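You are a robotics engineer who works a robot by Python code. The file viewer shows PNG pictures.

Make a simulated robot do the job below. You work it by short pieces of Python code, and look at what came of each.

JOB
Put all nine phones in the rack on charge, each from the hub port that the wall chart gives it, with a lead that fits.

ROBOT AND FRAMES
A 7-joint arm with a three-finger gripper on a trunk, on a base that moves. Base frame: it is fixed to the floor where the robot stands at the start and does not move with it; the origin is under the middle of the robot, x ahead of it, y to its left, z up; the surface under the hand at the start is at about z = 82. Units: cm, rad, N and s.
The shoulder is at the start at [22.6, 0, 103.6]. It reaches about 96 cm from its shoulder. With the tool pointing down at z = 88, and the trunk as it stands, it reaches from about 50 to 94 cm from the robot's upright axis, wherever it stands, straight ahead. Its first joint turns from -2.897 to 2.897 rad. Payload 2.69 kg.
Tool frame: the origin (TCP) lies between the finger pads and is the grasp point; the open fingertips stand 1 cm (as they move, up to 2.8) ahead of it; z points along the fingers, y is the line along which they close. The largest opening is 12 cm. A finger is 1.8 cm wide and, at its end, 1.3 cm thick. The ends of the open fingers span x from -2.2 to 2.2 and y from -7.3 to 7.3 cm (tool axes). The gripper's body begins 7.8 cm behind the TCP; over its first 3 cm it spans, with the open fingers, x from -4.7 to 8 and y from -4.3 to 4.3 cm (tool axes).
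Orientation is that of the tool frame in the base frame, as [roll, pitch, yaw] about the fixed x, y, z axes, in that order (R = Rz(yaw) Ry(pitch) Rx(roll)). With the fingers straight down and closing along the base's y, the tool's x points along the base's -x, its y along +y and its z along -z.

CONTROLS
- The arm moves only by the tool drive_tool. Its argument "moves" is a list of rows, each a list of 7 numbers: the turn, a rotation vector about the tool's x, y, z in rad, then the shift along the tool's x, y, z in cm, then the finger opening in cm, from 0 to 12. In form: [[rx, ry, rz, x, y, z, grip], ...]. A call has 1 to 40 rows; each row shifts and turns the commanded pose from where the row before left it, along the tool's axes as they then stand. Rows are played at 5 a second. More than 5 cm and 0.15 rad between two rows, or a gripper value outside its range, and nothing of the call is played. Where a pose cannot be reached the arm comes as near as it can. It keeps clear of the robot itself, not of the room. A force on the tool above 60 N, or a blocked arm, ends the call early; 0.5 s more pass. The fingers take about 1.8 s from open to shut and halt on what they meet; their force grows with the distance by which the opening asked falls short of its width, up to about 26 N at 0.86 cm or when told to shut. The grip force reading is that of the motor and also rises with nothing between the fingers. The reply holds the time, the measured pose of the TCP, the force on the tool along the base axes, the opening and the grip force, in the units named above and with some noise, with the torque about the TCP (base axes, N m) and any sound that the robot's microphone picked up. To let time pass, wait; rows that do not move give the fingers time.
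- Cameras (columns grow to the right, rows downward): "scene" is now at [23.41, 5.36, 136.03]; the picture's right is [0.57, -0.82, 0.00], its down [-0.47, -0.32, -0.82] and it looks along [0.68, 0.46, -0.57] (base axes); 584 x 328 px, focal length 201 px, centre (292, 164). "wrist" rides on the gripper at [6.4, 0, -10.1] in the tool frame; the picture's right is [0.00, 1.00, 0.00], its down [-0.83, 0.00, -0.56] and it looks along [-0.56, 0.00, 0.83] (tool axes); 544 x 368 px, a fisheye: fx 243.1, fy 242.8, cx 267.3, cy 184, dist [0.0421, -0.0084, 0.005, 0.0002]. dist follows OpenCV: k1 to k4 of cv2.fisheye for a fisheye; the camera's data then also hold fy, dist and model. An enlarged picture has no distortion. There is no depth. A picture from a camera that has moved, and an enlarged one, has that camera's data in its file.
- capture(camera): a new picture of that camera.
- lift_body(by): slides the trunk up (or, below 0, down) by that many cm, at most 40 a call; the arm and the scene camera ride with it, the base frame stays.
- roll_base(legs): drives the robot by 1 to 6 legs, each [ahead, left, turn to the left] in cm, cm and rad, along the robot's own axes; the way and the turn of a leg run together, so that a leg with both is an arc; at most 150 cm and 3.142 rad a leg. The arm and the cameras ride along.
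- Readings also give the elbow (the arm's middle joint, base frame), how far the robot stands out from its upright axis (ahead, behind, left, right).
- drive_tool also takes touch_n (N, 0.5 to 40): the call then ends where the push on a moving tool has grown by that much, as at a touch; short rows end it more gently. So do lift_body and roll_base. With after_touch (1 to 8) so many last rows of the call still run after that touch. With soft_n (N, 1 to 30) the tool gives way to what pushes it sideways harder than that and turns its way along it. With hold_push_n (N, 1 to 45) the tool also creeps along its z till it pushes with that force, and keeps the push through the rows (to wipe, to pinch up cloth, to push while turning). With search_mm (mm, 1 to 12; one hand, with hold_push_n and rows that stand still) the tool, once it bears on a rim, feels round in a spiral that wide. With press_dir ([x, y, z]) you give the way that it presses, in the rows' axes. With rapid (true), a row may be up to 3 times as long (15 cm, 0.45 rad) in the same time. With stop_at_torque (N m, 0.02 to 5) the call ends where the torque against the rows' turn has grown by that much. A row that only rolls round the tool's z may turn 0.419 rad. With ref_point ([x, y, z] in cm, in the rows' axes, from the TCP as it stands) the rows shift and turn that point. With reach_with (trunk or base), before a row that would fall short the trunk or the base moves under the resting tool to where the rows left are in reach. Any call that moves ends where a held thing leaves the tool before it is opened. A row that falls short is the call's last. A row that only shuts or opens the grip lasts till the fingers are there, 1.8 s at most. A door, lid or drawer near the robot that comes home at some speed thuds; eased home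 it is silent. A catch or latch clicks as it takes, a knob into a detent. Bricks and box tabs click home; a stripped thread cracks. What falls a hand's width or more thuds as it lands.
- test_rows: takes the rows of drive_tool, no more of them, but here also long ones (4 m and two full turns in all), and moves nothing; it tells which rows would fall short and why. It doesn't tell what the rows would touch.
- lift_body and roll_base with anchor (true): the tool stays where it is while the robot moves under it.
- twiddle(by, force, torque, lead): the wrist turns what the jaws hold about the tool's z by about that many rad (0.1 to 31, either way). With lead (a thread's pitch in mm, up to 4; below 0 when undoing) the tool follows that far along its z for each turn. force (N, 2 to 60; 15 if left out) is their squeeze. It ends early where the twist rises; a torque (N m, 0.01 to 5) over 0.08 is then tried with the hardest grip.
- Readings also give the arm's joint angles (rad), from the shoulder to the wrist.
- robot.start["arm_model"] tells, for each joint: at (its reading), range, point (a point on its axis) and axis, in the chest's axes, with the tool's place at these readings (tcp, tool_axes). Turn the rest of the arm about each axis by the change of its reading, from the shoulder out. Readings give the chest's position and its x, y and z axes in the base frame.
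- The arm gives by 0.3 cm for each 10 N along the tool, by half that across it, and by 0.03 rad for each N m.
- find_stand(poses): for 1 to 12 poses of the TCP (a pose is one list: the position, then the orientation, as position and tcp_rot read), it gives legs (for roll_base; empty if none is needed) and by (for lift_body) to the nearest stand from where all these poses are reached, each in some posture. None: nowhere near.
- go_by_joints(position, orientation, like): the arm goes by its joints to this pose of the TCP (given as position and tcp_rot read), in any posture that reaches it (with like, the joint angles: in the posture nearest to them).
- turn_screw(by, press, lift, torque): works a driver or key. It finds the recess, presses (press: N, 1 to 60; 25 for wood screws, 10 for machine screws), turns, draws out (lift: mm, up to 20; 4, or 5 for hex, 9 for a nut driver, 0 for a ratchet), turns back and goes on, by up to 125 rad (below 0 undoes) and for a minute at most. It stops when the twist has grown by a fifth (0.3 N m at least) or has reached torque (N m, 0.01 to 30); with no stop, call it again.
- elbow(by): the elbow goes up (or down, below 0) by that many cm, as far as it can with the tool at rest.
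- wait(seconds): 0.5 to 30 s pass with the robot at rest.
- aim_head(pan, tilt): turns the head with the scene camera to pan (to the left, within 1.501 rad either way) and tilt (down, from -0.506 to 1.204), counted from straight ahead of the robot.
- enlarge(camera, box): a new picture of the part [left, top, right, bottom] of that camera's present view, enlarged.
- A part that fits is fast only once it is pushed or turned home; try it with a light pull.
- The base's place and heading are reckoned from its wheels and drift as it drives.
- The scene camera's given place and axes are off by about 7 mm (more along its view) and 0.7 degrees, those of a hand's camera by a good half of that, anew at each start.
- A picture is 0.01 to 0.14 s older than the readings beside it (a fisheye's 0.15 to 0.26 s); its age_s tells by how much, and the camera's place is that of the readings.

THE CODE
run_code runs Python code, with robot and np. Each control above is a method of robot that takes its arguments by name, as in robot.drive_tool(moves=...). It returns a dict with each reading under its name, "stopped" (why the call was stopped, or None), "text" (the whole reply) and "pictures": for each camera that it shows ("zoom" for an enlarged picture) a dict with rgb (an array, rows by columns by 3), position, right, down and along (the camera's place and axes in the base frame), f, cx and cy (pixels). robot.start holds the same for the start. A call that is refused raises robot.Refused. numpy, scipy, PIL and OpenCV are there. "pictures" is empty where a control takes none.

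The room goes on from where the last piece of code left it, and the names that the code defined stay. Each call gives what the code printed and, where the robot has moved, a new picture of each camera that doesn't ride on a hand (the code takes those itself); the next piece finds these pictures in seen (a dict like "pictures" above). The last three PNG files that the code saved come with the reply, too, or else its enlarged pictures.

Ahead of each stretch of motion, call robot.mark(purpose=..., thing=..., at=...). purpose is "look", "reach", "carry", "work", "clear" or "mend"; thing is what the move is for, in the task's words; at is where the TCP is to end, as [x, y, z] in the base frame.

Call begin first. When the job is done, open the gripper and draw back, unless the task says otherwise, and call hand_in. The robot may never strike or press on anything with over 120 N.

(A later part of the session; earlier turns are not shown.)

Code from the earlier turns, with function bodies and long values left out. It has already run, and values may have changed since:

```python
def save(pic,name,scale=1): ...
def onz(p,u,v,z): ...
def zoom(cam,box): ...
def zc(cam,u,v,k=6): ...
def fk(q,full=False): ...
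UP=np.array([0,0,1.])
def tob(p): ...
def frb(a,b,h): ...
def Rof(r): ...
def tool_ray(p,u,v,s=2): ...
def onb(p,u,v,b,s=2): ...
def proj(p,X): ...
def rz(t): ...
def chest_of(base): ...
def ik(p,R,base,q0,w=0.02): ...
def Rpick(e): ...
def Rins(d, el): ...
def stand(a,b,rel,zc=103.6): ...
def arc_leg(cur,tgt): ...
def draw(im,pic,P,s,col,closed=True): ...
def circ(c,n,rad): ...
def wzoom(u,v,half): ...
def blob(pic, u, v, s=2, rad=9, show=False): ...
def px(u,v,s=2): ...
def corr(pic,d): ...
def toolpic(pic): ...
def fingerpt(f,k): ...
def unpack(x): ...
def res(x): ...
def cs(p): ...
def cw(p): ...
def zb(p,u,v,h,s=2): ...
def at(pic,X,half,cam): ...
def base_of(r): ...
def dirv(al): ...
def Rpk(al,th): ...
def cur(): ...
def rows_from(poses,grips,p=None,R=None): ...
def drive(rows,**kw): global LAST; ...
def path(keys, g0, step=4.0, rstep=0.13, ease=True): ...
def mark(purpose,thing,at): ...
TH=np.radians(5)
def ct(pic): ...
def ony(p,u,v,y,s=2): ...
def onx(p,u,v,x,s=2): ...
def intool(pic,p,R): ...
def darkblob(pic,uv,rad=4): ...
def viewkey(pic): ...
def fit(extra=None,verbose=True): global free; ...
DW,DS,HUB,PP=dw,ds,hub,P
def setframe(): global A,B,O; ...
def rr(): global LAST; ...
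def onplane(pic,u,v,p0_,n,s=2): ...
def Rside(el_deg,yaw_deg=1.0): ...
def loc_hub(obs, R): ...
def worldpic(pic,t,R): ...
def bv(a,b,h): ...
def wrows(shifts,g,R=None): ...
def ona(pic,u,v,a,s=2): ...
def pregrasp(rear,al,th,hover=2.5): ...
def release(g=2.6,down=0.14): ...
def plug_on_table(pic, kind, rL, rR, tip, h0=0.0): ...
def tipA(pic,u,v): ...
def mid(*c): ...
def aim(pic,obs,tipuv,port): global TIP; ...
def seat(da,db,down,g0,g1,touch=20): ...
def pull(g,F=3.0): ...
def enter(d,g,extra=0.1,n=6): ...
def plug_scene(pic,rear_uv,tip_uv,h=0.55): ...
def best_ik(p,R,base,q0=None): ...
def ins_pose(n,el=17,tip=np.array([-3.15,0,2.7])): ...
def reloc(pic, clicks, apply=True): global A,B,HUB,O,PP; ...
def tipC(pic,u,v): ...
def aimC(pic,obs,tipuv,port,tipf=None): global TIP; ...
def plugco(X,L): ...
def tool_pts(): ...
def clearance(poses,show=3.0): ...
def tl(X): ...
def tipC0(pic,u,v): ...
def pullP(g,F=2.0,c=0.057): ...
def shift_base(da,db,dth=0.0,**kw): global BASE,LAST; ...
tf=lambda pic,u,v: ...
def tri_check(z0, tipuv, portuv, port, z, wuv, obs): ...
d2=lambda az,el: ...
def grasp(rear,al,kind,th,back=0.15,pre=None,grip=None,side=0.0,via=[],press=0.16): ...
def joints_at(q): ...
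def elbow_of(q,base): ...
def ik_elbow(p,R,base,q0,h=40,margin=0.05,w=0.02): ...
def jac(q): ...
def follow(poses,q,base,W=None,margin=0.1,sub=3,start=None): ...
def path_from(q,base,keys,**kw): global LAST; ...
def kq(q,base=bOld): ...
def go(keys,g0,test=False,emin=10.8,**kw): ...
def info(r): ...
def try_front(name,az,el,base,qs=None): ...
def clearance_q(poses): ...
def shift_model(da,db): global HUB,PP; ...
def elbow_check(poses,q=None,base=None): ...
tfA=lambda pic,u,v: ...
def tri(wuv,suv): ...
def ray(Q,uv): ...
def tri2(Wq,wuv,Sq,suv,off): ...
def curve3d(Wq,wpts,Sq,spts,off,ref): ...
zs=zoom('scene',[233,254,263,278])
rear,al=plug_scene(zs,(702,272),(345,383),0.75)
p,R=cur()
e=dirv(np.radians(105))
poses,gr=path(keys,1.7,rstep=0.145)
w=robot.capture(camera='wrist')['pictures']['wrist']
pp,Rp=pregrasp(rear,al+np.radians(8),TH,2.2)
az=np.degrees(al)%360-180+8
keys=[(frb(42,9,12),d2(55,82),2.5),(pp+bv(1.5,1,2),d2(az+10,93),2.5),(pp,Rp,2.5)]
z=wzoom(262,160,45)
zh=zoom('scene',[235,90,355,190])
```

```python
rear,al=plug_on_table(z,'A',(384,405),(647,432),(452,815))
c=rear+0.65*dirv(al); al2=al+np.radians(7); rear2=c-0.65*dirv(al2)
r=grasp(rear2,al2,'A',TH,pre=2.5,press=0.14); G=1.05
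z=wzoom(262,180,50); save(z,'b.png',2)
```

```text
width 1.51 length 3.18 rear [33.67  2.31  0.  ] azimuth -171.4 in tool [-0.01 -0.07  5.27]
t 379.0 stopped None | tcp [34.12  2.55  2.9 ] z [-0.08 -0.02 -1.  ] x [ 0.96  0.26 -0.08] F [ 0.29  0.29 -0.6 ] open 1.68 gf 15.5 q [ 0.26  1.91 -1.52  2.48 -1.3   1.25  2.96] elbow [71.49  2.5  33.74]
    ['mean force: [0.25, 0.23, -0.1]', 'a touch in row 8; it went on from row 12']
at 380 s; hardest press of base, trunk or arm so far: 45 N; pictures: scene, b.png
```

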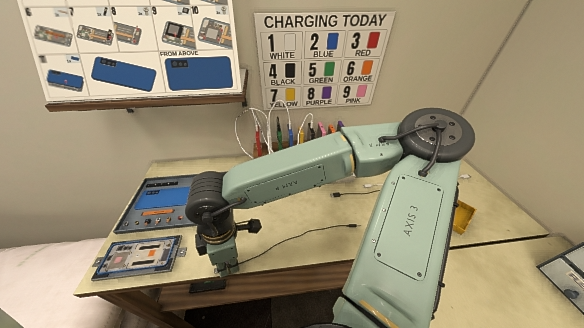

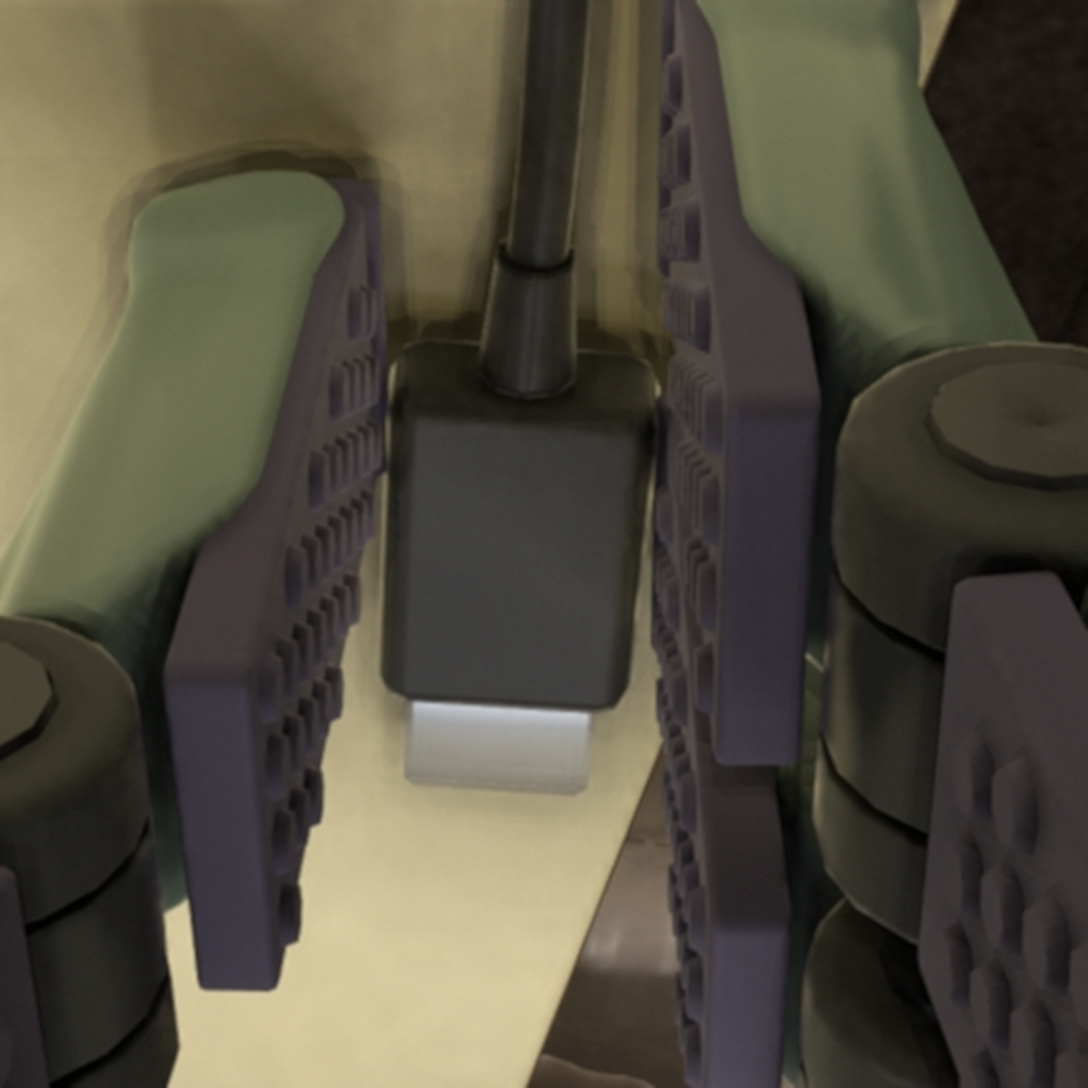

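```python
TIP=onz(ct(z),*px(497,789),2.8)+np.array([-0.01,0,0.12]); print(TIP)
Rf=Rside(17); pf=PP['h6']+1.2*UP-Rf@TIP-bv(0.2,-0.1,0.15)
p,R=cur()
keys=[(p+bv(1,1,3),R,G),(frb(45,10,15),d2(50,82),G),(frb(59,14,24),d2(110,62),G),(frb(68,17,25),d2(162,45),G),(frb(70,22,21),d2(176,36),G),(frb(69,27,14.5),d2(179,24),G),(pf+bv(1.8,-0.6,2.0),Rf,G),(pf,Rf,G)]
mark('carry',"black lead to hub port 6",pf)
rows=go(keys,G,rstep=0.145,test=True)
```

```text
[-3.43 -0.21  2.92]
clearance {'rack': (0.9, 27), 'phones': (1.2, 27), 'hub': (2.3, 27), 'table': (1.8, 0)} of 28
 elbow min h 8.1 (row 27) max a 85 end [76.5  -3.28  8.15] q [ 0.47  1.13 -0.94  1.07 -0.96  1.81 -1.36] min limit gap [2.   0.23 1.1  0.1  1.52 0.08 0.08] err 0.01
 elbow min h 9.8 (row 27) max a 85 end [77.69 -3.89  9.77] q [ 0.51  1.18 -1.07  1.07 -0.86  1.76 -1.4 ] min limit gap [2.01 0.25 1.11 0.1  1.51 0.15 0.08] err 0.01
28 rows; test: every row is in reach
at 380 s; hardest press of base, trunk or arm so far: 45 N; pictures: scene
```

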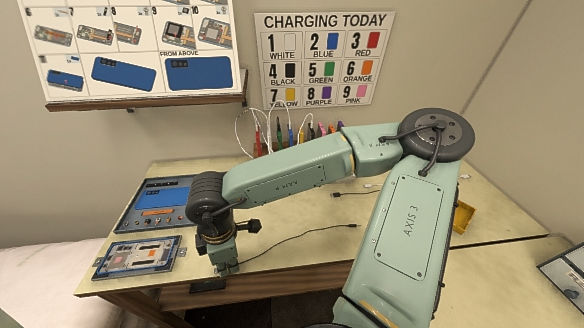

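```python
for k3,k4,k5 in (((100,45),(145,28),(172,22)),((90,45),(135,25),(168,19)),((80,50),(125,28),(165,19))):
    keys=[(p+bv(1,1,3),R,G),(frb(45,11,15),d2(45,80),G),(frb(58,16,24),d2(*k3),G),(frb(66,19,24),d2(*k4),G),(frb(69,23,20),d2(*k5),G),(frb(68.5,27.5,14),d2(178,18),G),(pf+bv(1.8,-0.6,2.0),Rf,G),(pf,Rf,G)]
    rows=go(keys,G,rstep=0.145,test=True)
```

```text
clearance {'rack': (0.9, 27), 'phones': (1.2, 27), 'hub': (2.3, 27), 'table': (1.8, 0)} of 28
 elbow min h 7.2 (row 27) max a 85 end [75.66 -2.82  7.22] q [ 0.44  1.09 -0.85  1.07 -1.03  1.85 -1.33] min limit gap [1.84 0.21 1.1  0.1  1.28 0.08 0.08] err 0.01
 elbow min h 7.9 (row 18) max a 85 end [77.18 -3.63  9.03] q [ 0.5   1.16 -1.01  1.07 -0.9   1.78 -1.38] min limit gap [1.86 0.25 1.11 0.1  1.27 0.15 0.08] err 0.01
28 rows; test: every row is in reach
clearance {'rack': (0.9, 27), 'phones': (1.2, 27), 'hub': (2.3, 27), 'table': (1.8, 0)} of 28
 elbow min h 7.1 (row 18) max a 86 end [75.99 -3.    7.57] q [ 0.45  1.1  -0.88  1.07 -1.01  1.83 -1.34] min limit gap [1.78 0.21 1.1  0.1  1.21 0.1  0.08] err 0.01
 elbow min h 6.6 (row 18) max a 85 end [77.29 -3.69  9.18] q [ 0.5   1.16 -1.02  1.07 -0.89  1.78 -1.39] min limit gap [1.81 0.25 1.11 0.1  1.2  0.16 0.08] err 0.01
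28 rows; test: every row is in reach
clearance {'rack': (0.9, 27), 'phones': (1.2, 27), 'hub': (2.3, 27), 'table': (1.8, 0)} of 28
 elbow min h 7.4 (row 19) max a 86 end [76.07 -3.05  7.66] q [ 0.46  1.11 -0.89  1.07 -1.    1.83 -1.35] min limit gap [1.77 0.21 1.1  0.1  1.22 0.1  0.08] err 0.01
 elbow min h 7.0 (row 19) max a 86 end [77.22 -3.65  9.08] q [ 0.5   1.16 -1.02  1.07 -0.9   1.78 -1.38] min limit gap [1.79 0.25 1.11 0.1  1.2  0.15 0.08] err 0.01
28 rows; test: every row is in reach
at 380 s; hardest press of base, trunk or arm so far: 45 N; pictures: scene
```

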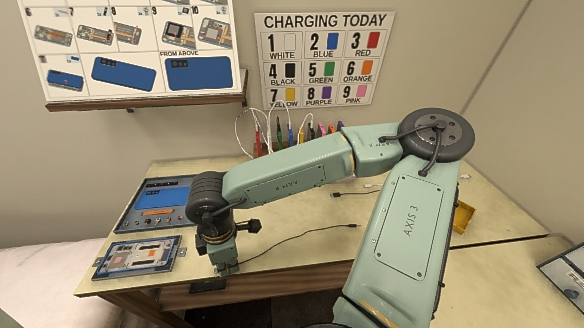

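```python
for k2,k3,k4,k5 in (((60,88),(135,80),(178,60),(182,40)),((60,90),(140,88),(190,70),(190,42))):
    keys=[(p+bv(1,1,3),R,G),(frb(45,11,13),d2(*k2),G),(frb(58,15,21),d2(*k3),G),(frb(67,19,23),d2(*k4),G),(frb(70,23,20),d2(*k5),G),(frb(68.5,27.5,14),d2(181,25),G),(pf+bv(1.8,-0.6,2.0),Rf,G),(pf,Rf,G)]
    rows=go(keys,G,rstep=0.145,test=True)
```

```text
clearance {'rack': (0.9, 29), 'phones': (1.2, 29), 'hub': (2.3, 29), 'table': (1.8, 0)} of 30
 elbow min h 9.8 (row 29) max a 84 end [77.7  -3.89  9.79] q [ 0.51  1.18 -1.07  1.07 -0.86  1.76 -1.4 ] min limit gap [2.09 0.24 1.1  0.1  1.61 0.08 0.08] err 0.01
 elbow min h 11.7 (row 29) max a 84 end [78.77 -4.38 11.71] q [ 0.55  1.25 -1.21  1.07 -0.74  1.7  -1.46] min limit gap [2.04 0.25 1.11 0.1  1.61 0.15 0.08] err 0.01
30 rows; test: every row is in reach
clearance {'rack': (0.9, 31), 'phones': (1.2, 31), 'hub': (2.3, 31), 'table': (1.8, 0)} of 32
 elbow min h 13.1 (row 31) max a 83 end [79.37 -4.62 13.12] q [ 0.56  1.3  -1.3   1.07 -0.66  1.67 -1.5 ] min limit gap [2.09 0.24 1.11 0.1  1.61 0.08 0.08] err 0.01
 elbow min h 15.9 (row 31) max a 83 end [80.16 -4.83 15.86] q [ 0.58  1.4  -1.46  1.07 -0.5   1.62 -1.58] min limit gap [2.06 0.25 1.1  0.1  1.61 0.15 0.08] err 0.01
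32 rows; test: every row is in reach
at 380 s; hardest press of base, trunk or arm so far: 45 N; pictures: scene
```

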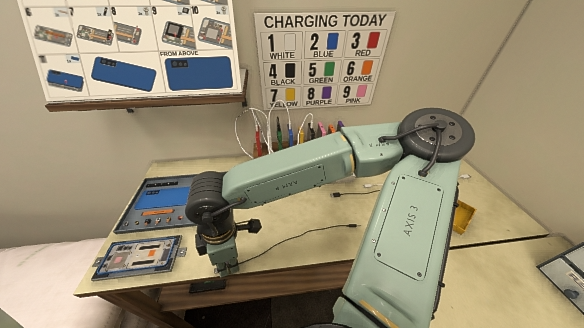

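```python
keys=[(p+bv(1,1,3),R,G),(frb(45,11,13),d2(60,88),G),(frb(58,15,21),d2(135,80),G),(frb(67,19,23),d2(176,58),G),(frb(69,24,19),d2(180,38),G)]
go(keys,G,rstep=0.145,emin=15)
LAST=robot.elbow(by=9); info(LAST)
keys=[(frb(68,28,13.5),d2(179,24),G),(pf+bv(1.6,-0.5,1.8),Rf,G),(pf,Rf,G)]
go(keys,G,rstep=0.145,emin=14); rr()
z=wzoom(262,212,55); save(z,'b.png',2)
zs=zoom('scene',[250,130,410,250]); save(zs,'a.png',2)
```

```text
clearance {'table': (1.8, 0)} of 26
 elbow min h 17.2 (row 25) max a 84 end [81.97 -7.8  17.18] q [ 0.66  1.39 -0.97  1.29 -0.96  1.93 -1.2 ] min limit gap [2.09 0.24 1.1  0.1  1.61 0.08 0.08] err 0.01
 elbow min h 19.5 (row 25) max a 84 end [82.77 -9.03 19.53] q [ 0.71  1.46 -1.09  1.29 -0.86  1.86 -1.25] min limit gap [2.04 0.25 1.11 0.1  1.61 0.15 0.07] err 0.01
26 rows; test: every row is in reach
t 385.2 stopped None | tcp [69.03 24.11 18.87] z [-0.79  0.   -0.61] x [-0.61 -0.    0.79] F [-0.    0.58  0.  ] open 1.68 gf 15.3 q [ 0.71  1.49 -1.13  1.28 -0.84  1.84 -1.28] elbow [82.96 -9.15 20.16]
t 386.3 stopped None | tcp [69.03 24.11 18.92] z [-0.79  0.   -0.62] x [-0.62 -0.    0.79] F [ 0.79 -0.34  0.1 ] open 1.68 gf 14.7 q [ 0.78  1.8  -1.55  1.28 -0.45  1.65 -1.53] elbow [ 82.6  -11.28  30.  ]
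clearance {'rack': (0.9, 5), 'phones': (1.2, 5), 'hub': (2.3, 5)} of 6
 elbow min h 18.2 (row 5) max a 83 end [80.45 -4.78 18.2 ] q [ 0.58  1.48 -1.6   1.07 -0.36  1.58 -1.65] min limit gap [2.1  0.41 0.97 1.01 2.43 0.36 1.35] err 0.01
 elbow min h 18.2 (row 5) max a 83 end [80.45 -4.78 18.2 ] q [ 0.58  1.48 -1.6   1.07 -0.36  1.58 -1.65] min limit gap [2.1  0.41 0.97 1.01 2.43 0.36 1.35] err 0.01
6 rows; test: every row is in reach
t 387.9 stopped None | tcp [63.26 31.26  8.5 ] z [-0.96  0.01 -0.29] x [-0.29  0.01  0.96] F [0.65 0.28 0.7 ] open 1.68 gf 15.5 q [ 0.58  1.47 -1.59  1.07 -0.38  1.59 -1.64] elbow [80.35 -4.59 17.71]
at 389 s; hardest press of base, trunk or arm so far: 45 N; pictures: scene, b.png, a.png
```

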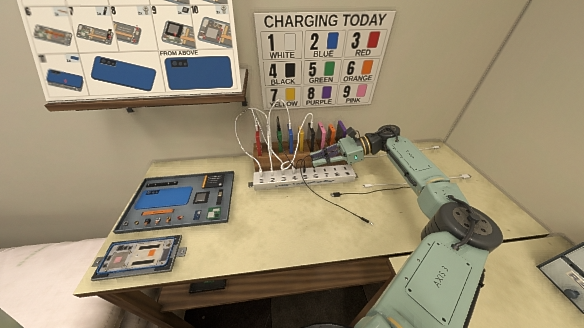

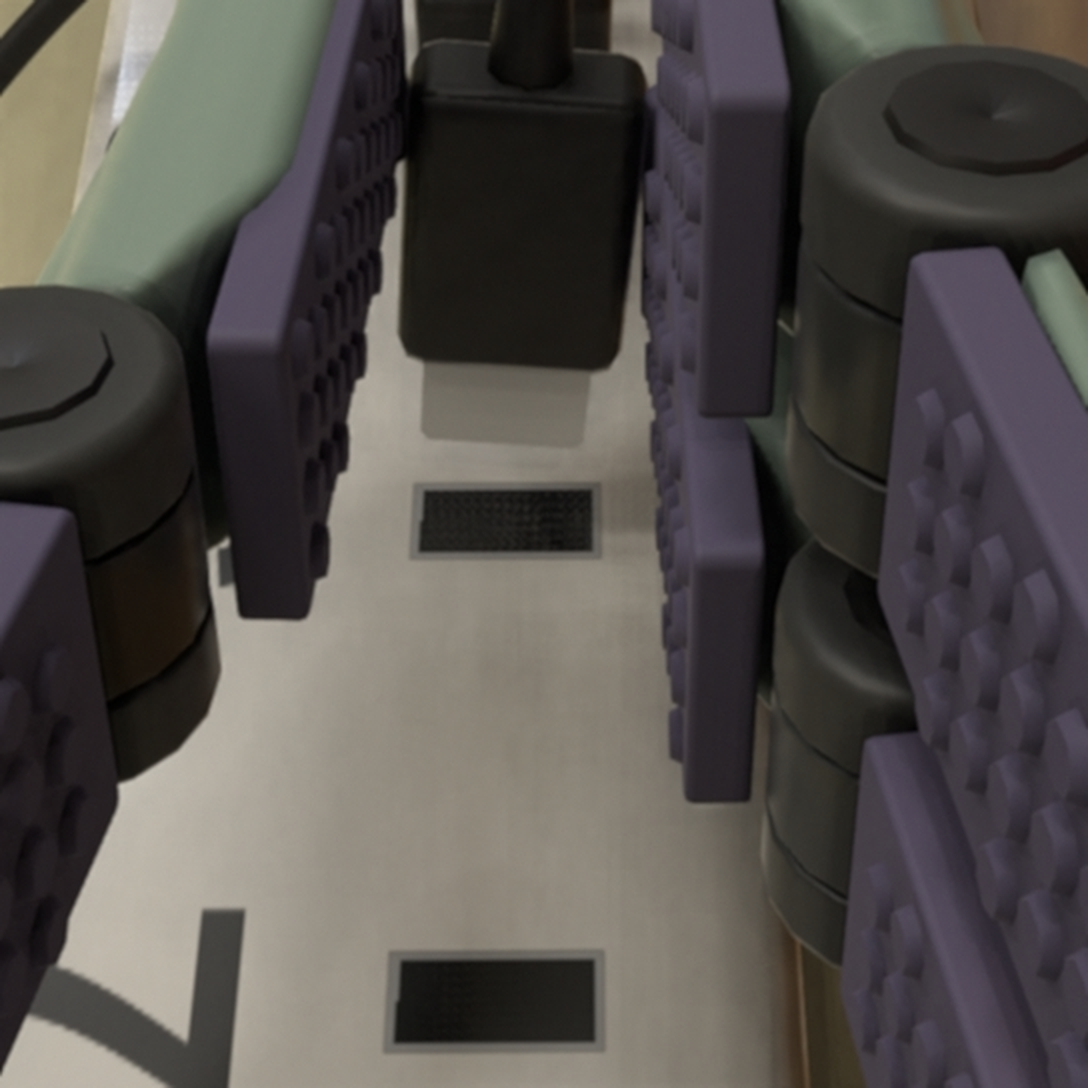

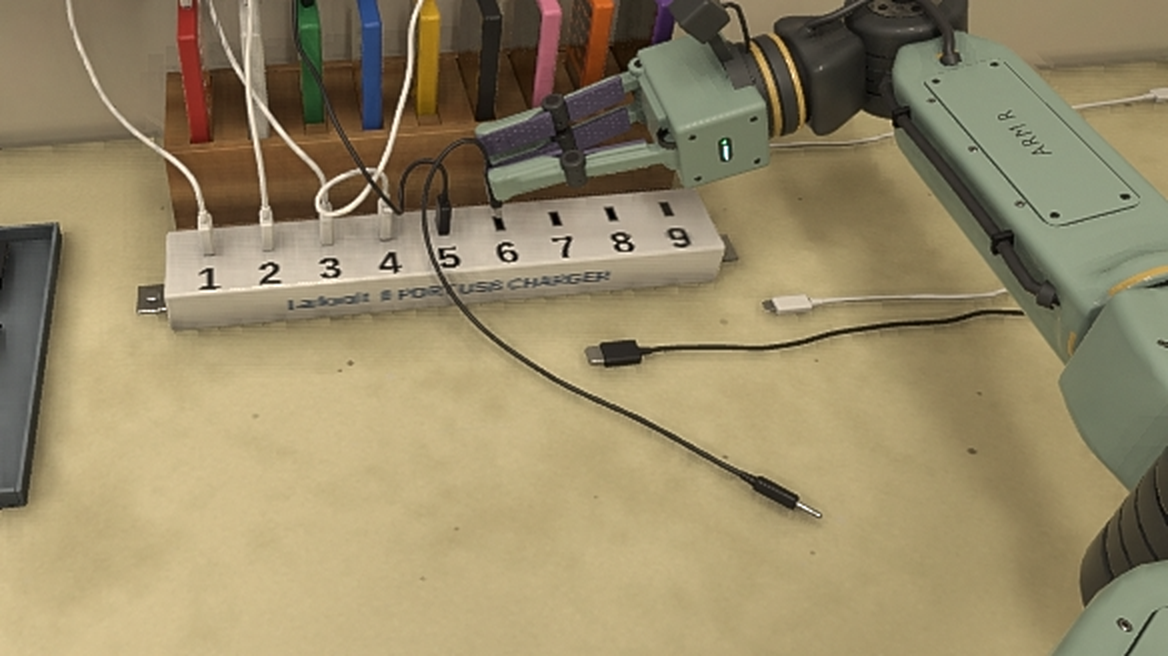

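```python
def enter2(d,g,extra=0.25,n=7,tn=4.5):
    r=drive(wrows([(d[0]+extra,d[1],d[2]*0.5),(0,0,d[2]*0.5+0.2)]+[(0.005,0,-0.1)]*n+[(0.02,0,-0.12),(0.02,0,-0.1),(0,0,0)],g),touch_n=tn,after_touch=3); rr(); info(LAST)
    z=wzoom(262,190,50); save(z,'b.png',2); return z
obs=[(z,px(507,521),'h6'),(z,px(496,1001),'h7')]
tfA=lambda pic,u,v: onz(ct(pic),*px(u,v),2.8)+np.array([-0.01,0,0.12])
d=aimC(z,obs,(503,443),'h6',tfA)
mark('work',"black lead into hub port 6",cur()[0]+bv(0.7,0,-2.3))
z=enter2(d,G)
```

```text
tool by ports [63.53 31.22  8.68] reading [63.28 31.26  8.54] res [-0.46 -0.01  0.4   0.01] TIP [-3.45 -0.22  2.92] tip at [61.74 31.02  4.53] to go [ 0.04 -0.02 -1.12]
t 392.2 stopped None | tcp [63.55 31.3   7.33] z [-0.96  0.01 -0.29] x [-0.29  0.    0.96] F [-1.68 -0.89  2.3 ] open 1.68 gf 14.7 q [ 0.58  1.45 -1.59  1.05 -0.39  1.6  -1.66] elbow [80.   -4.72 17.25]
    ['a touch in row 9; it went on from row 10']
t 392.8 stopped None | tcp [63.55 31.3   7.33] z [-0.96  0.01 -0.29] x [-0.29  0.    0.96] F [-2.42  0.53  3.  ] open 1.68 gf 14.6 q [ 0.58  1.45 -1.59  1.05 -0.39  1.6  -1.66] elbow [80.   -4.72 17.25]
    ['mean force: [-1.05, 0.99, 2.66]']
at 393 s; hardest press of base, trunk or arm so far: 45 N; pictures: scene, b.png
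```

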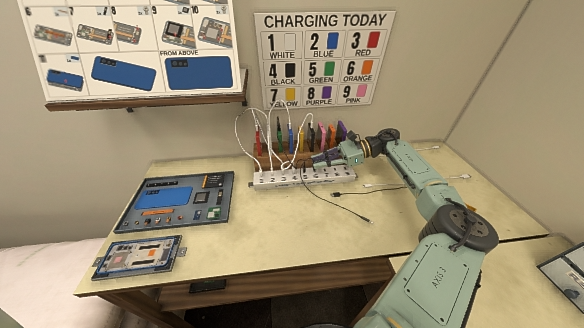

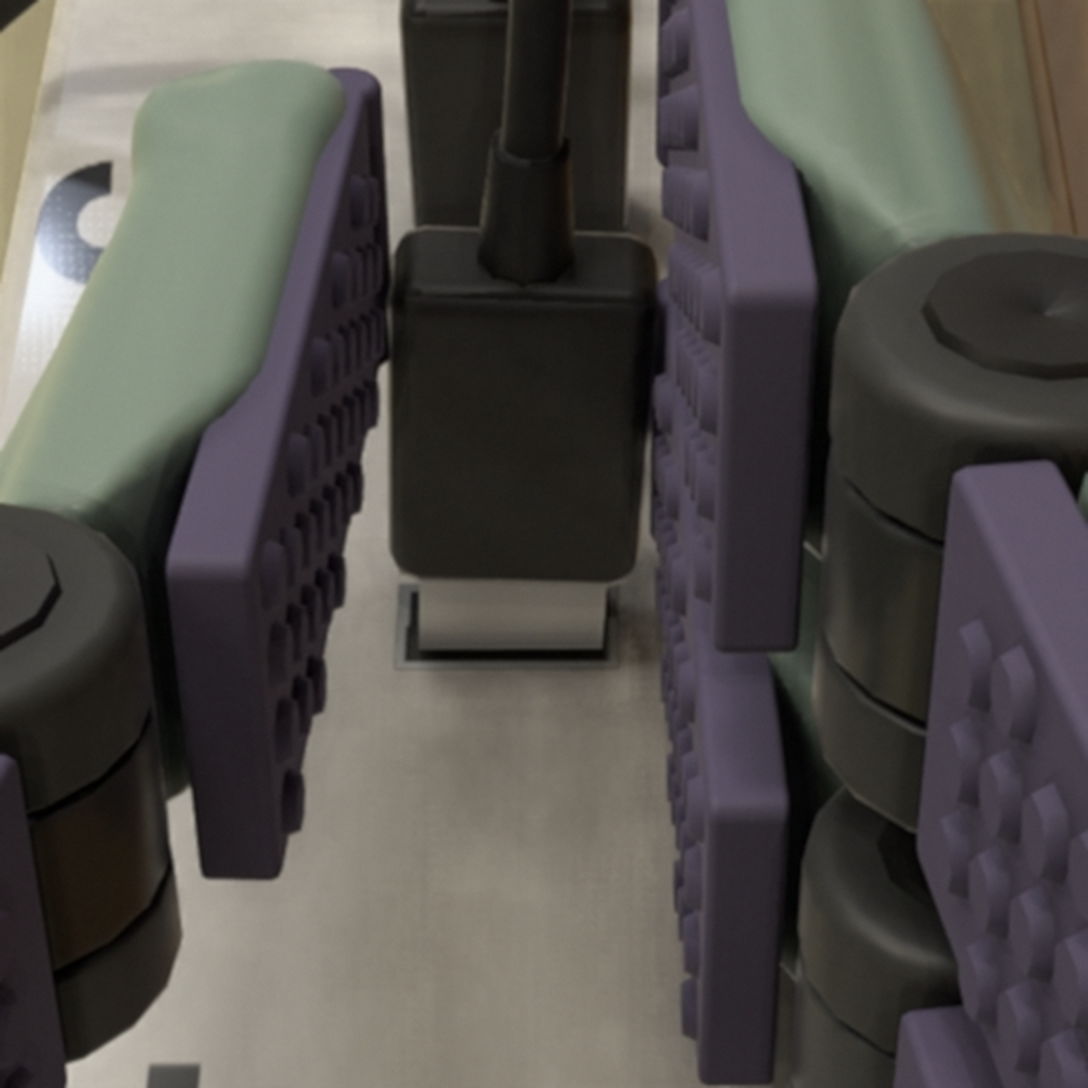

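```python
def seat2(da=0.58,db=0.0,n=6,g0=1.05,g1=0.6):
    rows=wrows([(da*0.24,db,-0.03),(da*0.27,0,-0.03),(da*0.27,0,-0.03),(da*0.22,0,-0.03)],g0)+wrows([(0,0,-0.05)]+[(0,0,-0.15)]*n+[(0,0,0)],g1)
    drive(rows,touch_n=16); rr(); info(LAST)
    z=wzoom(262,190,50); save(z,'b.png',2); return z
z=seat2(0.55,-0.05)
z1=zoom('scene',[280,155,325,185]); save(z1,'a.png',2)
```

```text
t 398.4 stopped None | tcp [64.17 31.2   6.68] z [-0.96  0.01 -0.28] x [-0.28  0.    0.96] F [-0.58 -2.33 10.2 ] open 1.68 gf 25.7 q [ 0.56  1.44 -1.59  1.01 -0.39  1.62 -1.68] elbow [79.94 -4.35 16.61]
    ['heard: snap']
t 398.9 stopped None | tcp [64.17 31.2   6.68] z [-0.96  0.01 -0.28] x [-0.28  0.    0.96] F [-0.15 -2.08  9.3 ] open 1.68 gf 26.0 q [ 0.56  1.44 -1.59  1.01 -0.39  1.62 -1.68] elbow [79.94 -4.35 16.61]
    ['mean force: [-2.02, -1.4, 10.14]']
at 399 s; hardest press of base, trunk or arm so far: 45 N; pictures: scene, b.png, a.png
```

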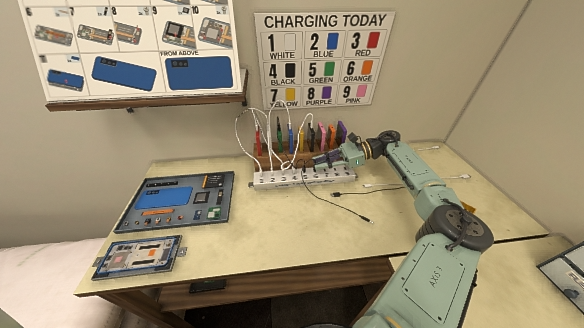

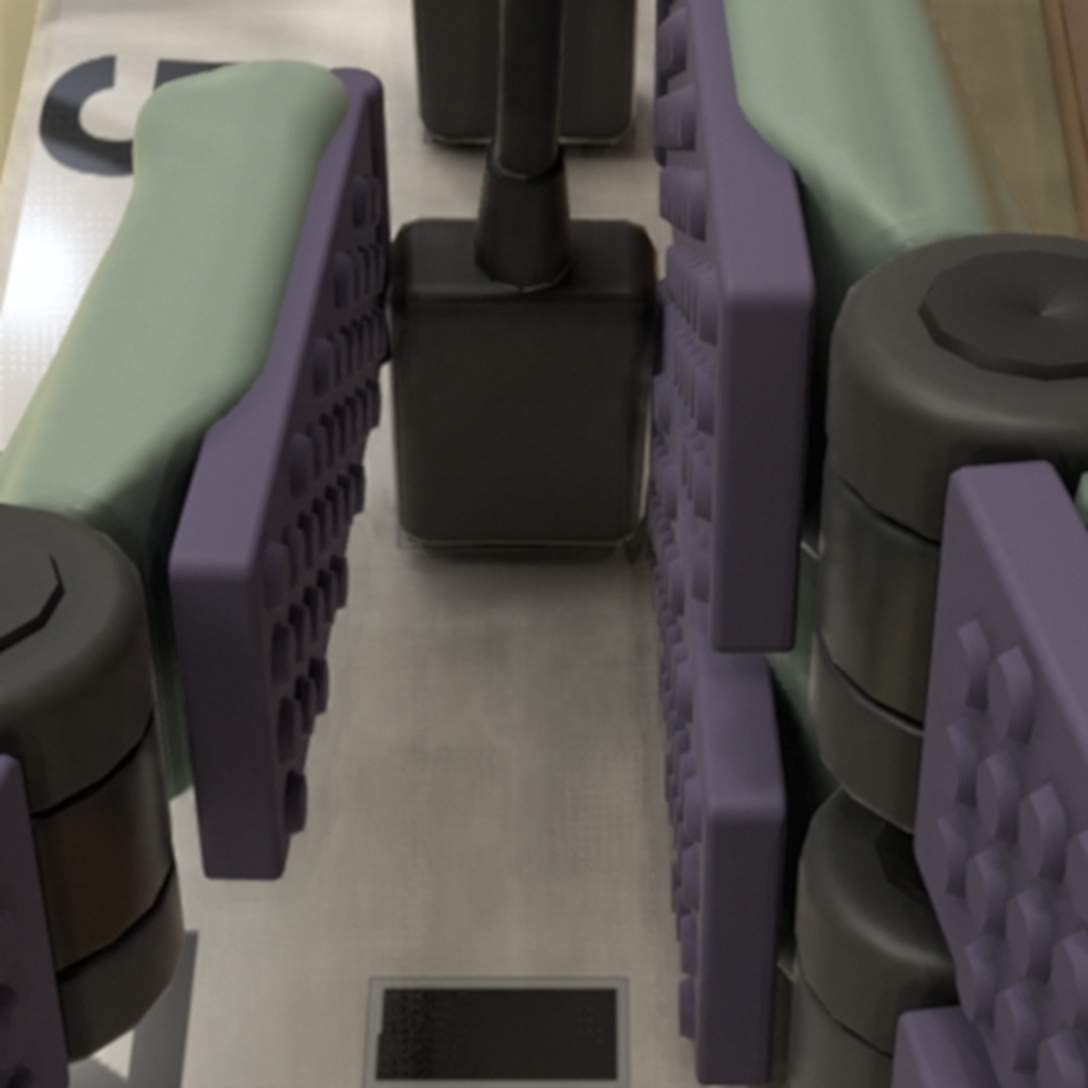

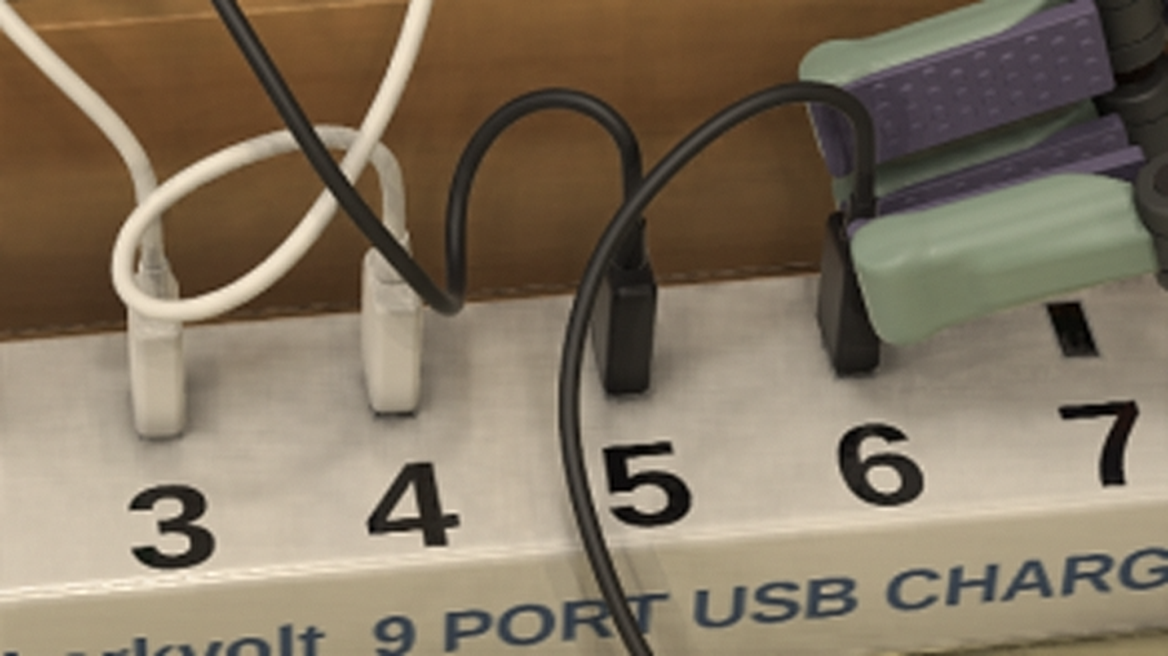

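```python
def pull(g,F=3.0,c=0.055):
    f=LAST['wrist_force'][2]; up=(f+F)*c
    return drive(wrows([(0,0,up/2),(0,0,up/2),(0,0,0),(0,0,0)],g))
LAST['wrist_force']=[0,0,10.1]; pull(0.6); release(); rr()
zs=zoom('scene',[312,182,372,222]); save(zs,'a.png',2)
```

```text
t 399.9 stopped None | tcp [64.11 31.22  6.71] z [-0.96  0.01 -0.29] x [-0.29  0.01  0.96] F [-3.05 -2.88 -5.1 ] open 1.68 gf 26.3 q [ 0.57  1.45 -1.59  1.02 -0.4   1.62 -1.67] elbow [79.84 -4.47 17.06]
    ['mean force: [-2.7, -1.52, -4.35]']
t 401.4 stopped None | tcp [64.25 31.32  6.91] z [-0.96  0.02 -0.29] x [-0.29  0.01  0.96] F [-0.53 -0.67 -0.3 ] open 2.64 gf 0.1 q [ 0.57  1.44 -1.59  1.02 -0.4   1.62 -1.67] elbow [80.01 -4.52 16.85]
at 402 s; hardest press of base, trunk or arm so far: 45 N; pictures: scene, a.png
```

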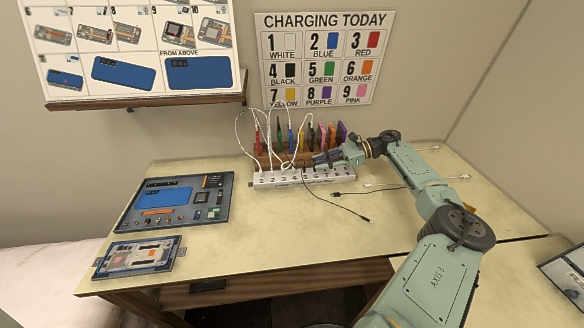

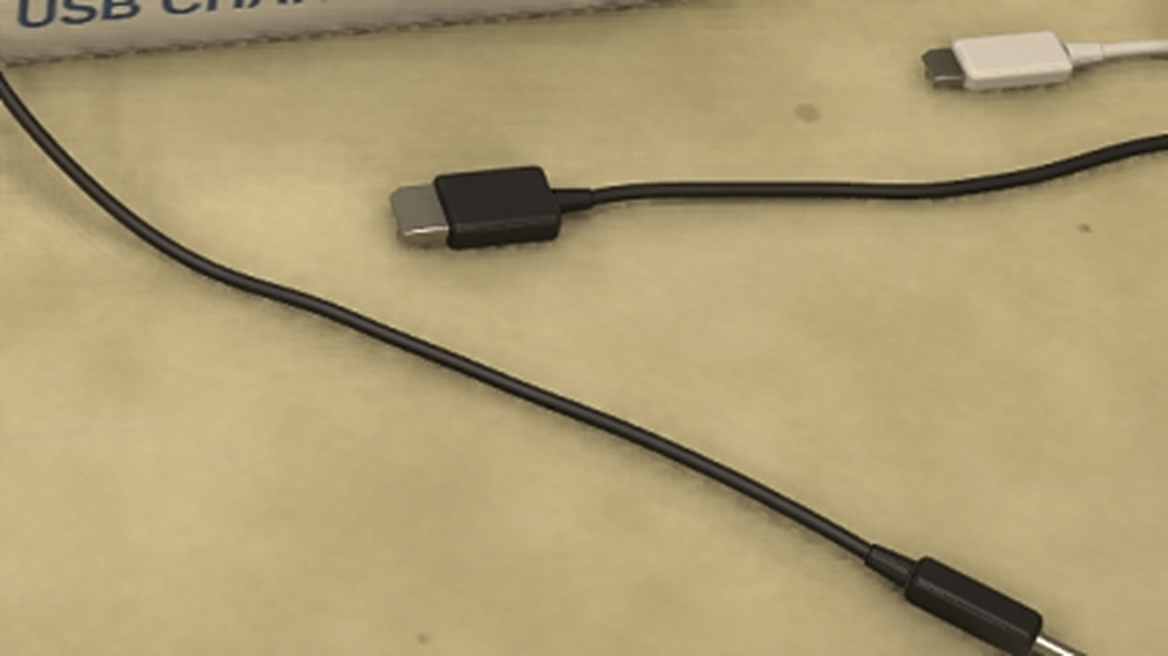

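```python
rear,al=plug_scene(zs,(551,194),(391,210),0.75); print([zb(cs(zs),*c,0.2) for c in ((400,340),(470,368),(560,403))])
pp,Rp=pregrasp(rear,al,TH,2.2); az=np.degrees(al)%360-180
p,R=cur()
keys=[(p-4*R[:,2]+0.9*UP,R,2.4),(frb(71,25,12),d2(165,45),2.3),(frb(70,22,10),d2(105,84),2.3),(pp+bv(0.3,0,2),d2(az+25,93),2.3),(pp,Rp,2.3)]
mark('reach',"hub plug of a black lead, for port 7",pp-2.2*UP)
go(keys,2.6,rstep=0.145,emin=14); rr()
z=wzoom(262,160,45); save(z,'b.png',2)
```

```text
rear [68.7  21.61  0.75] tip [65.39 21.73  0.6 ] len 3.31 az 178.0
[array([64.82, 18.79,  0.2 ]), array([66.  , 17.95,  0.2 ]), array([67.5 , 16.92,  0.2 ])]
clearance {'rack': (0.4, 0), 'phones': (1.2, 0), 'hub': (1.5, 0), 'table': (2.2, 28)} of 29
 elbow min h 17.5 (row 0) max a 84 end [ 79.44 -12.23  38.56] q [ 0.78  2.08 -1.82  1.8  -1.01  1.22  1.91] min limit gap [1.88 0.08 0.75 0.73 1.76 0.3  1.09] err 0.01
 elbow min h 17.5 (row 0) max a 84 end [ 82.48 -12.66  31.86] q [ 0.81  1.86 -1.63  1.8  -1.22  1.41  2.01] min limit gap [1.87 0.3  0.92 0.73 1.57 0.3  0.99] err 0.01
29 rows; test: every row is in reach
t 408.1 stopped None | tcp [69.1  21.48  4.97] z [-0.08  0.01 -1.  ] x [ 1.   -0.04 -0.08] F [ 0.14 -0.03 -0.7 ] open 2.3 gf 0.0 q [ 0.81  1.89 -1.65  1.81 -1.2   1.38  2.01] elbow [ 82.37 -12.72  32.52]
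at 409 s; hardest press of base, trunk or arm so far: 45 N; pictures: scene, b.png
```

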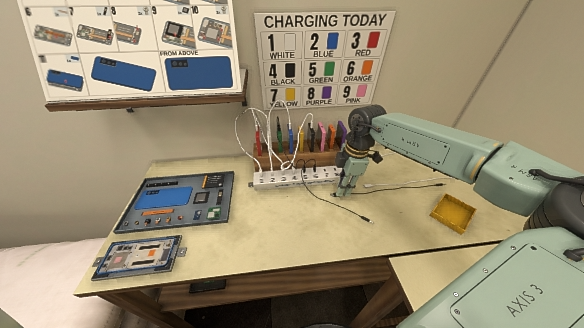

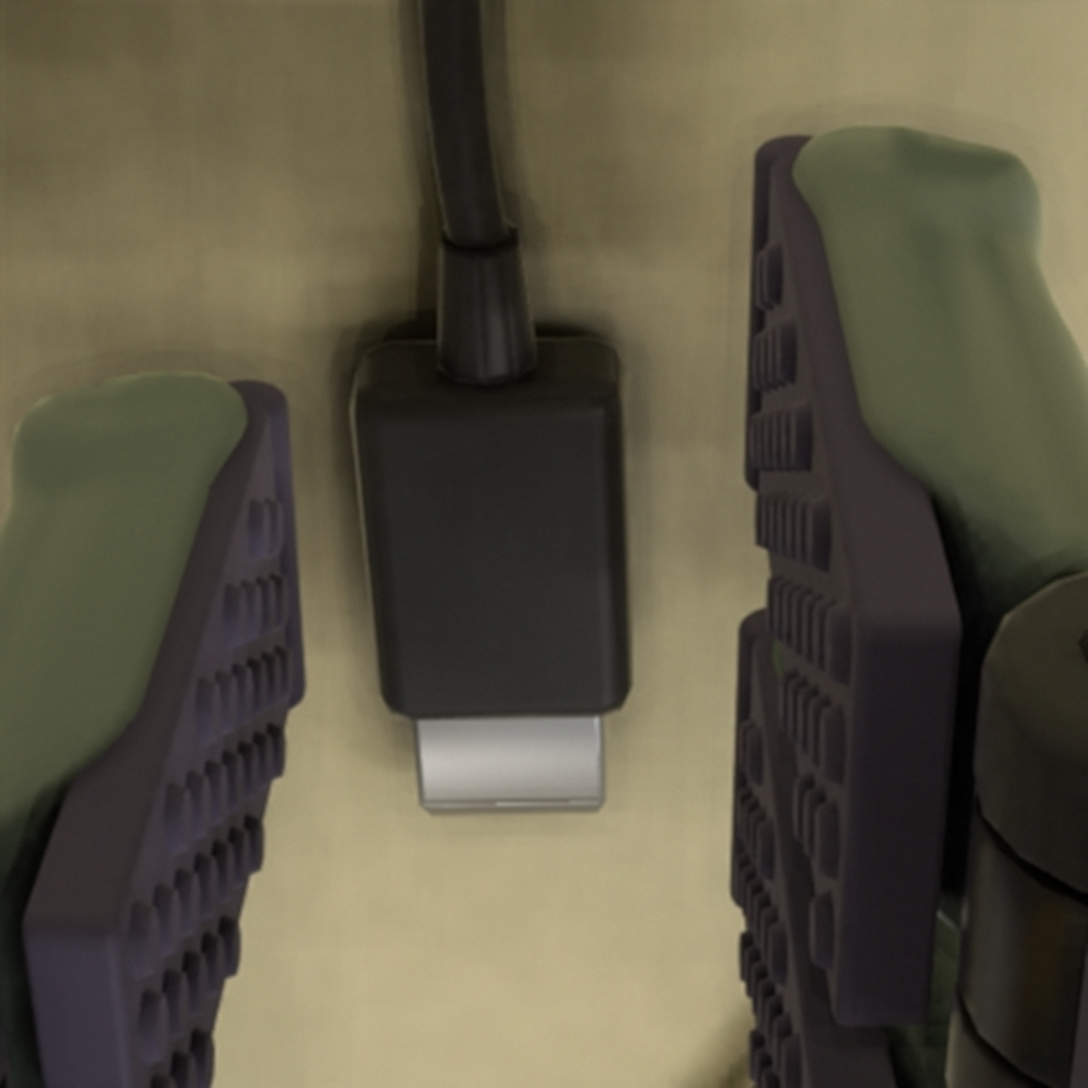

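```python
rear,al=plug_on_table(z,'A',(353,407),(622,400),(513,810))
r=grasp(rear,al,'A',TH,press=0.14); G=1.05
z=wzoom(262,180,50); save(z,'b.png',2)
p,R=cur()
keys=[(p+bv(0.7,0,3.5),R,G),(frb(77,20,16),d2(20,85),G),(frb(86,18,29),d2(80,68),G),(frb(90,14,36),d2(130,60),G),(frb(88,12,35),d2(160,56),G)]
keys2=[(frb(83,17,28),d2(172,50),G),(frb(75,25,19),d2(178,36),G)]
rows=go(keys+keys2,G,test=True,rstep=0.145)
```

```text
width 1.51 length 3.14 rear [68.9  21.74  0.  ] azimuth 179.5 in tool [ 0.21 -0.23  4.99]
t 412.0 stopped None | tcp [69.32 21.75  2.86] z [-0.08  0.   -1.  ] x [ 1.   -0.   -0.08] F [0.77 0.46 2.1 ] open 1.59 gf 13.7 q [ 0.8   1.86 -1.69  1.8  -1.23  1.36  1.97] elbow [ 82.45 -12.31  31.74]
    ['mean force: [1.08, -0.71, 2.56]', 'a touch in row 9; it went on from row 12']
clearance {'table': (1.8, 0)} of 30
 elbow min h 29.5 (row 29) max a 83 end [82.01 -9.62 29.48] q [ 0.72  1.79 -1.62  1.02 -0.41  1.78 -1.64] min limit gap [1.74 0.06 0.91 0.78 1.59 0.04 1.04] err 0.01
 elbow min h 27.2 (row 29) max a 84 end [82.4  -9.45 27.19] q [ 0.72  1.72 -1.48  1.02 -0.53  1.82 -1.56] min limit gap [1.8  0.14 0.93 0.78 1.46 0.   1.04] err 0.17
30 rows; test: every row is in reach
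at 413 s; hardest press of base, trunk or arm so far: 45 N; pictures: scene, b.png
```

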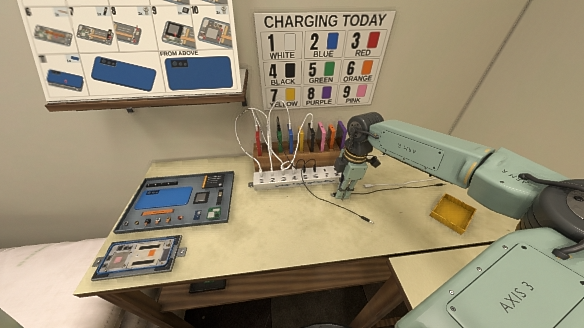

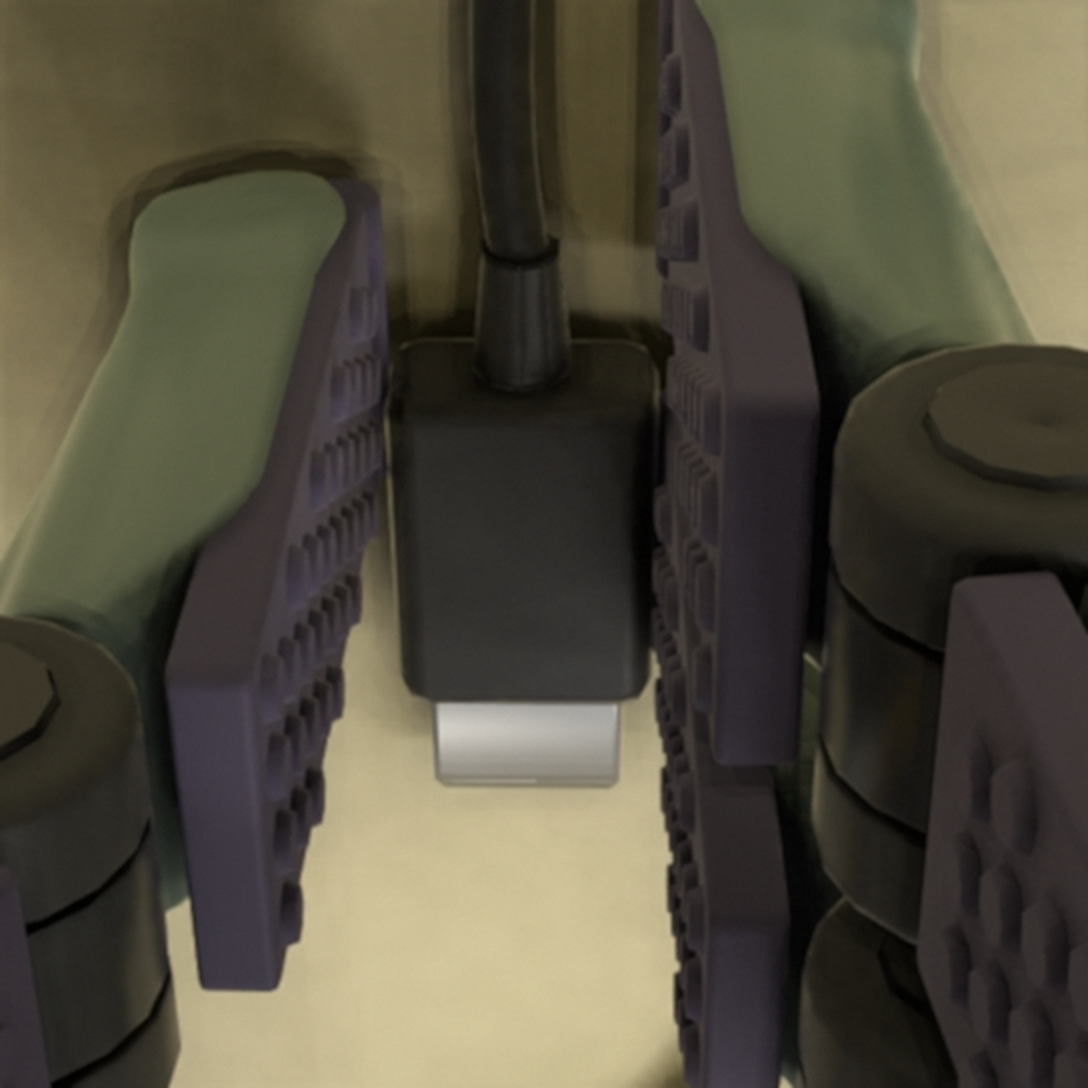

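```python
TIP=tipA(z,527,786); Rf=Rside(17); pf=PP['h7']+1.2*UP-Rf@TIP-bv(0.1,-0.05,0.15)
keys=[(p+bv(0.7,0,3.5),R,G),(frb(77,20,16),d2(20,85),G),(frb(86,18,29),d2(80,68),G),(frb(90,14,36),d2(125,58),G),(frb(89,12,35),d2(150,53),G),(frb(84,16,28),d2(168,48),G),(frb(75,25,19),d2(178,36),G)]
mark('carry',"black lead to hub port 7",pf)
go(keys,G,rstep=0.145,emin=16); rr()
zs=zoom('scene',[280,130,480,250]); save(zs,'a.png',2)
keys=[(frb(72.5,28.5,13.5),d2(179,24),G),(pf+bv(1.6,-0.5,1.8),Rf,G),(pf,Rf,G)]
rows=go(keys,G,rstep=0.145,test=True)
```

```text
clearance {'table': (1.9, 0)} of 29
 elbow min h 27.2 (row 28) max a 84 end [82.4  -9.45 27.2 ] q [ 0.72  1.72 -1.48  1.02 -0.53  1.82 -1.56] min limit gap [1.74 0.14 0.91 0.78 1.59 0.08 1.04] err 0.01
 elbow min h 25.5 (row 28) max a 84 end [82.52 -9.17 25.5 ] q [ 0.71  1.66 -1.38  1.02 -0.62  1.85 -1.51] min limit gap [1.8  0.21 0.93 0.78 1.46 0.05 1.04] err 0.01
29 rows; test: every row is in reach
t 418.8 stopped None | tcp [74.81 24.99 18.86] z [-0.81  0.03 -0.59] x [-0.59  0.03  0.81] F [-0.39 -0.7  -0.2 ] open 1.62 gf 13.6 q [ 0.71  1.61 -1.3   1.04 -0.69  1.87 -1.46] elbow [82.69 -9.29 23.95]
clearance {'rack': (1.0, 5), 'phones': (1.5, 5), 'hub': (2.2, 5)} of 6
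 elbow min h 14.5 (row 5) max a 82 end [79.23 -3.97 14.49] q [ 0.54  1.34 -1.32  0.93 -0.62  1.76 -1.57] min limit gap [2.18 0.59 1.24 0.85 2.18 0.14 1.43] err 0.01
 elbow min h 14.7 (row 5) max a 82 end [79.3  -3.99 14.72] q [ 0.55  1.35 -1.34  0.93 -0.61  1.76 -1.58] min limit gap [2.18 0.58 1.23 0.85 2.19 0.14 1.43] err 0.01
6 rows; test: every row is in reach
at 420 s; hardest press of base, trunk or arm so far: 45 N; pictures: scene, a.png
```

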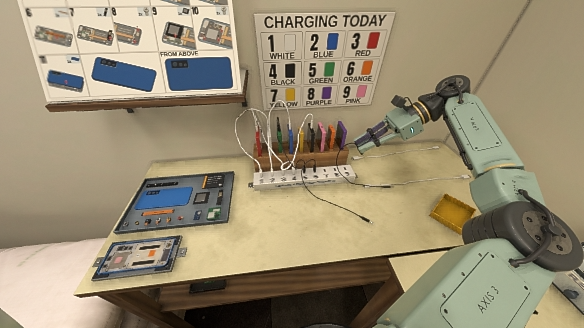

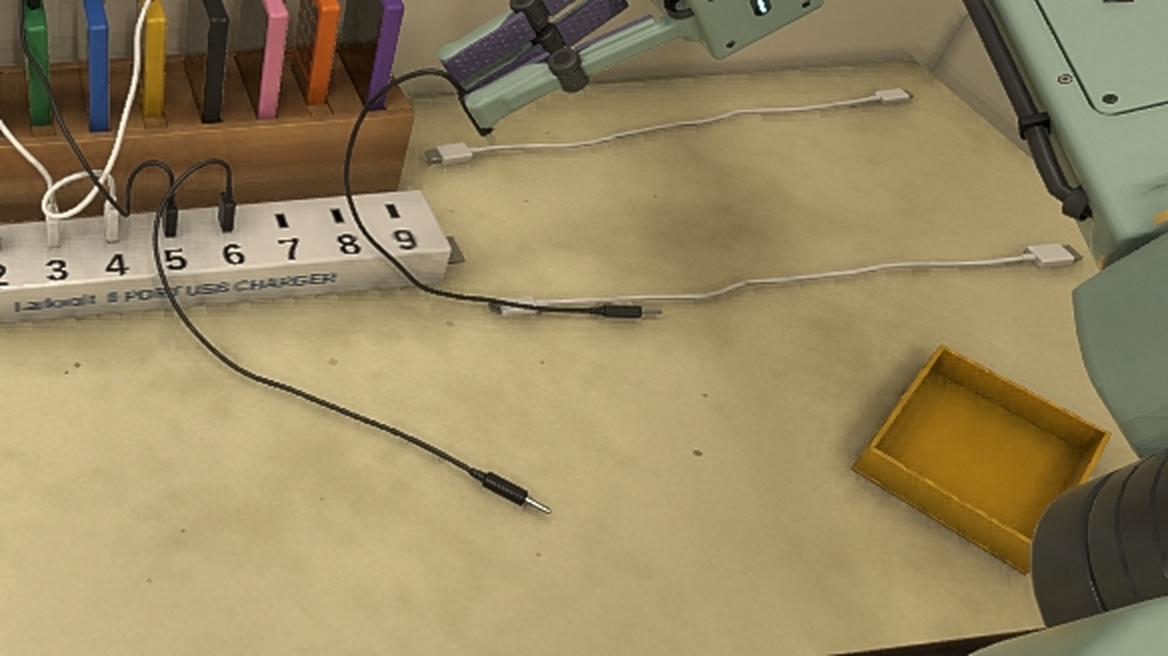

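```python
keys=[(frb(81,16,26),d2(168,48),G),(frb(87,8,32),d2(152,54),G)]
mark('mend',"lay the black lead's round end on clear bench",keys[-1][0])
go(keys,G,step=3.0,rstep=0.12,emin=16); rr()
zs=zoom('scene',[300,150,480,260]); save(zs,'a.png',2)
```

```text
clearance {} of 11
 elbow min h 24.7 (row 0) max a 84 end [ 83.34 -26.3   34.22] q [ 1.21  1.89 -1.17  1.23 -0.71  1.9  -1.22] min limit gap [1.65 0.28 1.27 1.04 2.15 0.11 1.56] err 0.00
 elbow min h 24.7 (row 0) max a 84 end [ 83.38 -26.28  34.12] q [ 1.21  1.88 -1.17  1.23 -0.71  1.9  -1.22] min limit gap [1.66 0.28 1.27 1.04 2.15 0.1  1.55] err 0.01
11 rows; test: every row is in reach
t 423.0 stopped None | tcp [87.29  8.13 31.91] z [-0.52  0.27 -0.81] x [-0.71  0.38  0.59] F [-0.02 -0.94 -0.8 ] open 1.58 gf 13.6 q [ 1.2   1.89 -1.19  1.22 -0.7   1.9  -1.24] elbow [ 83.3  -25.71  34.42]
at 424 s; hardest press of base, trunk or arm so far: 45 N; pictures: scene, a.png
```

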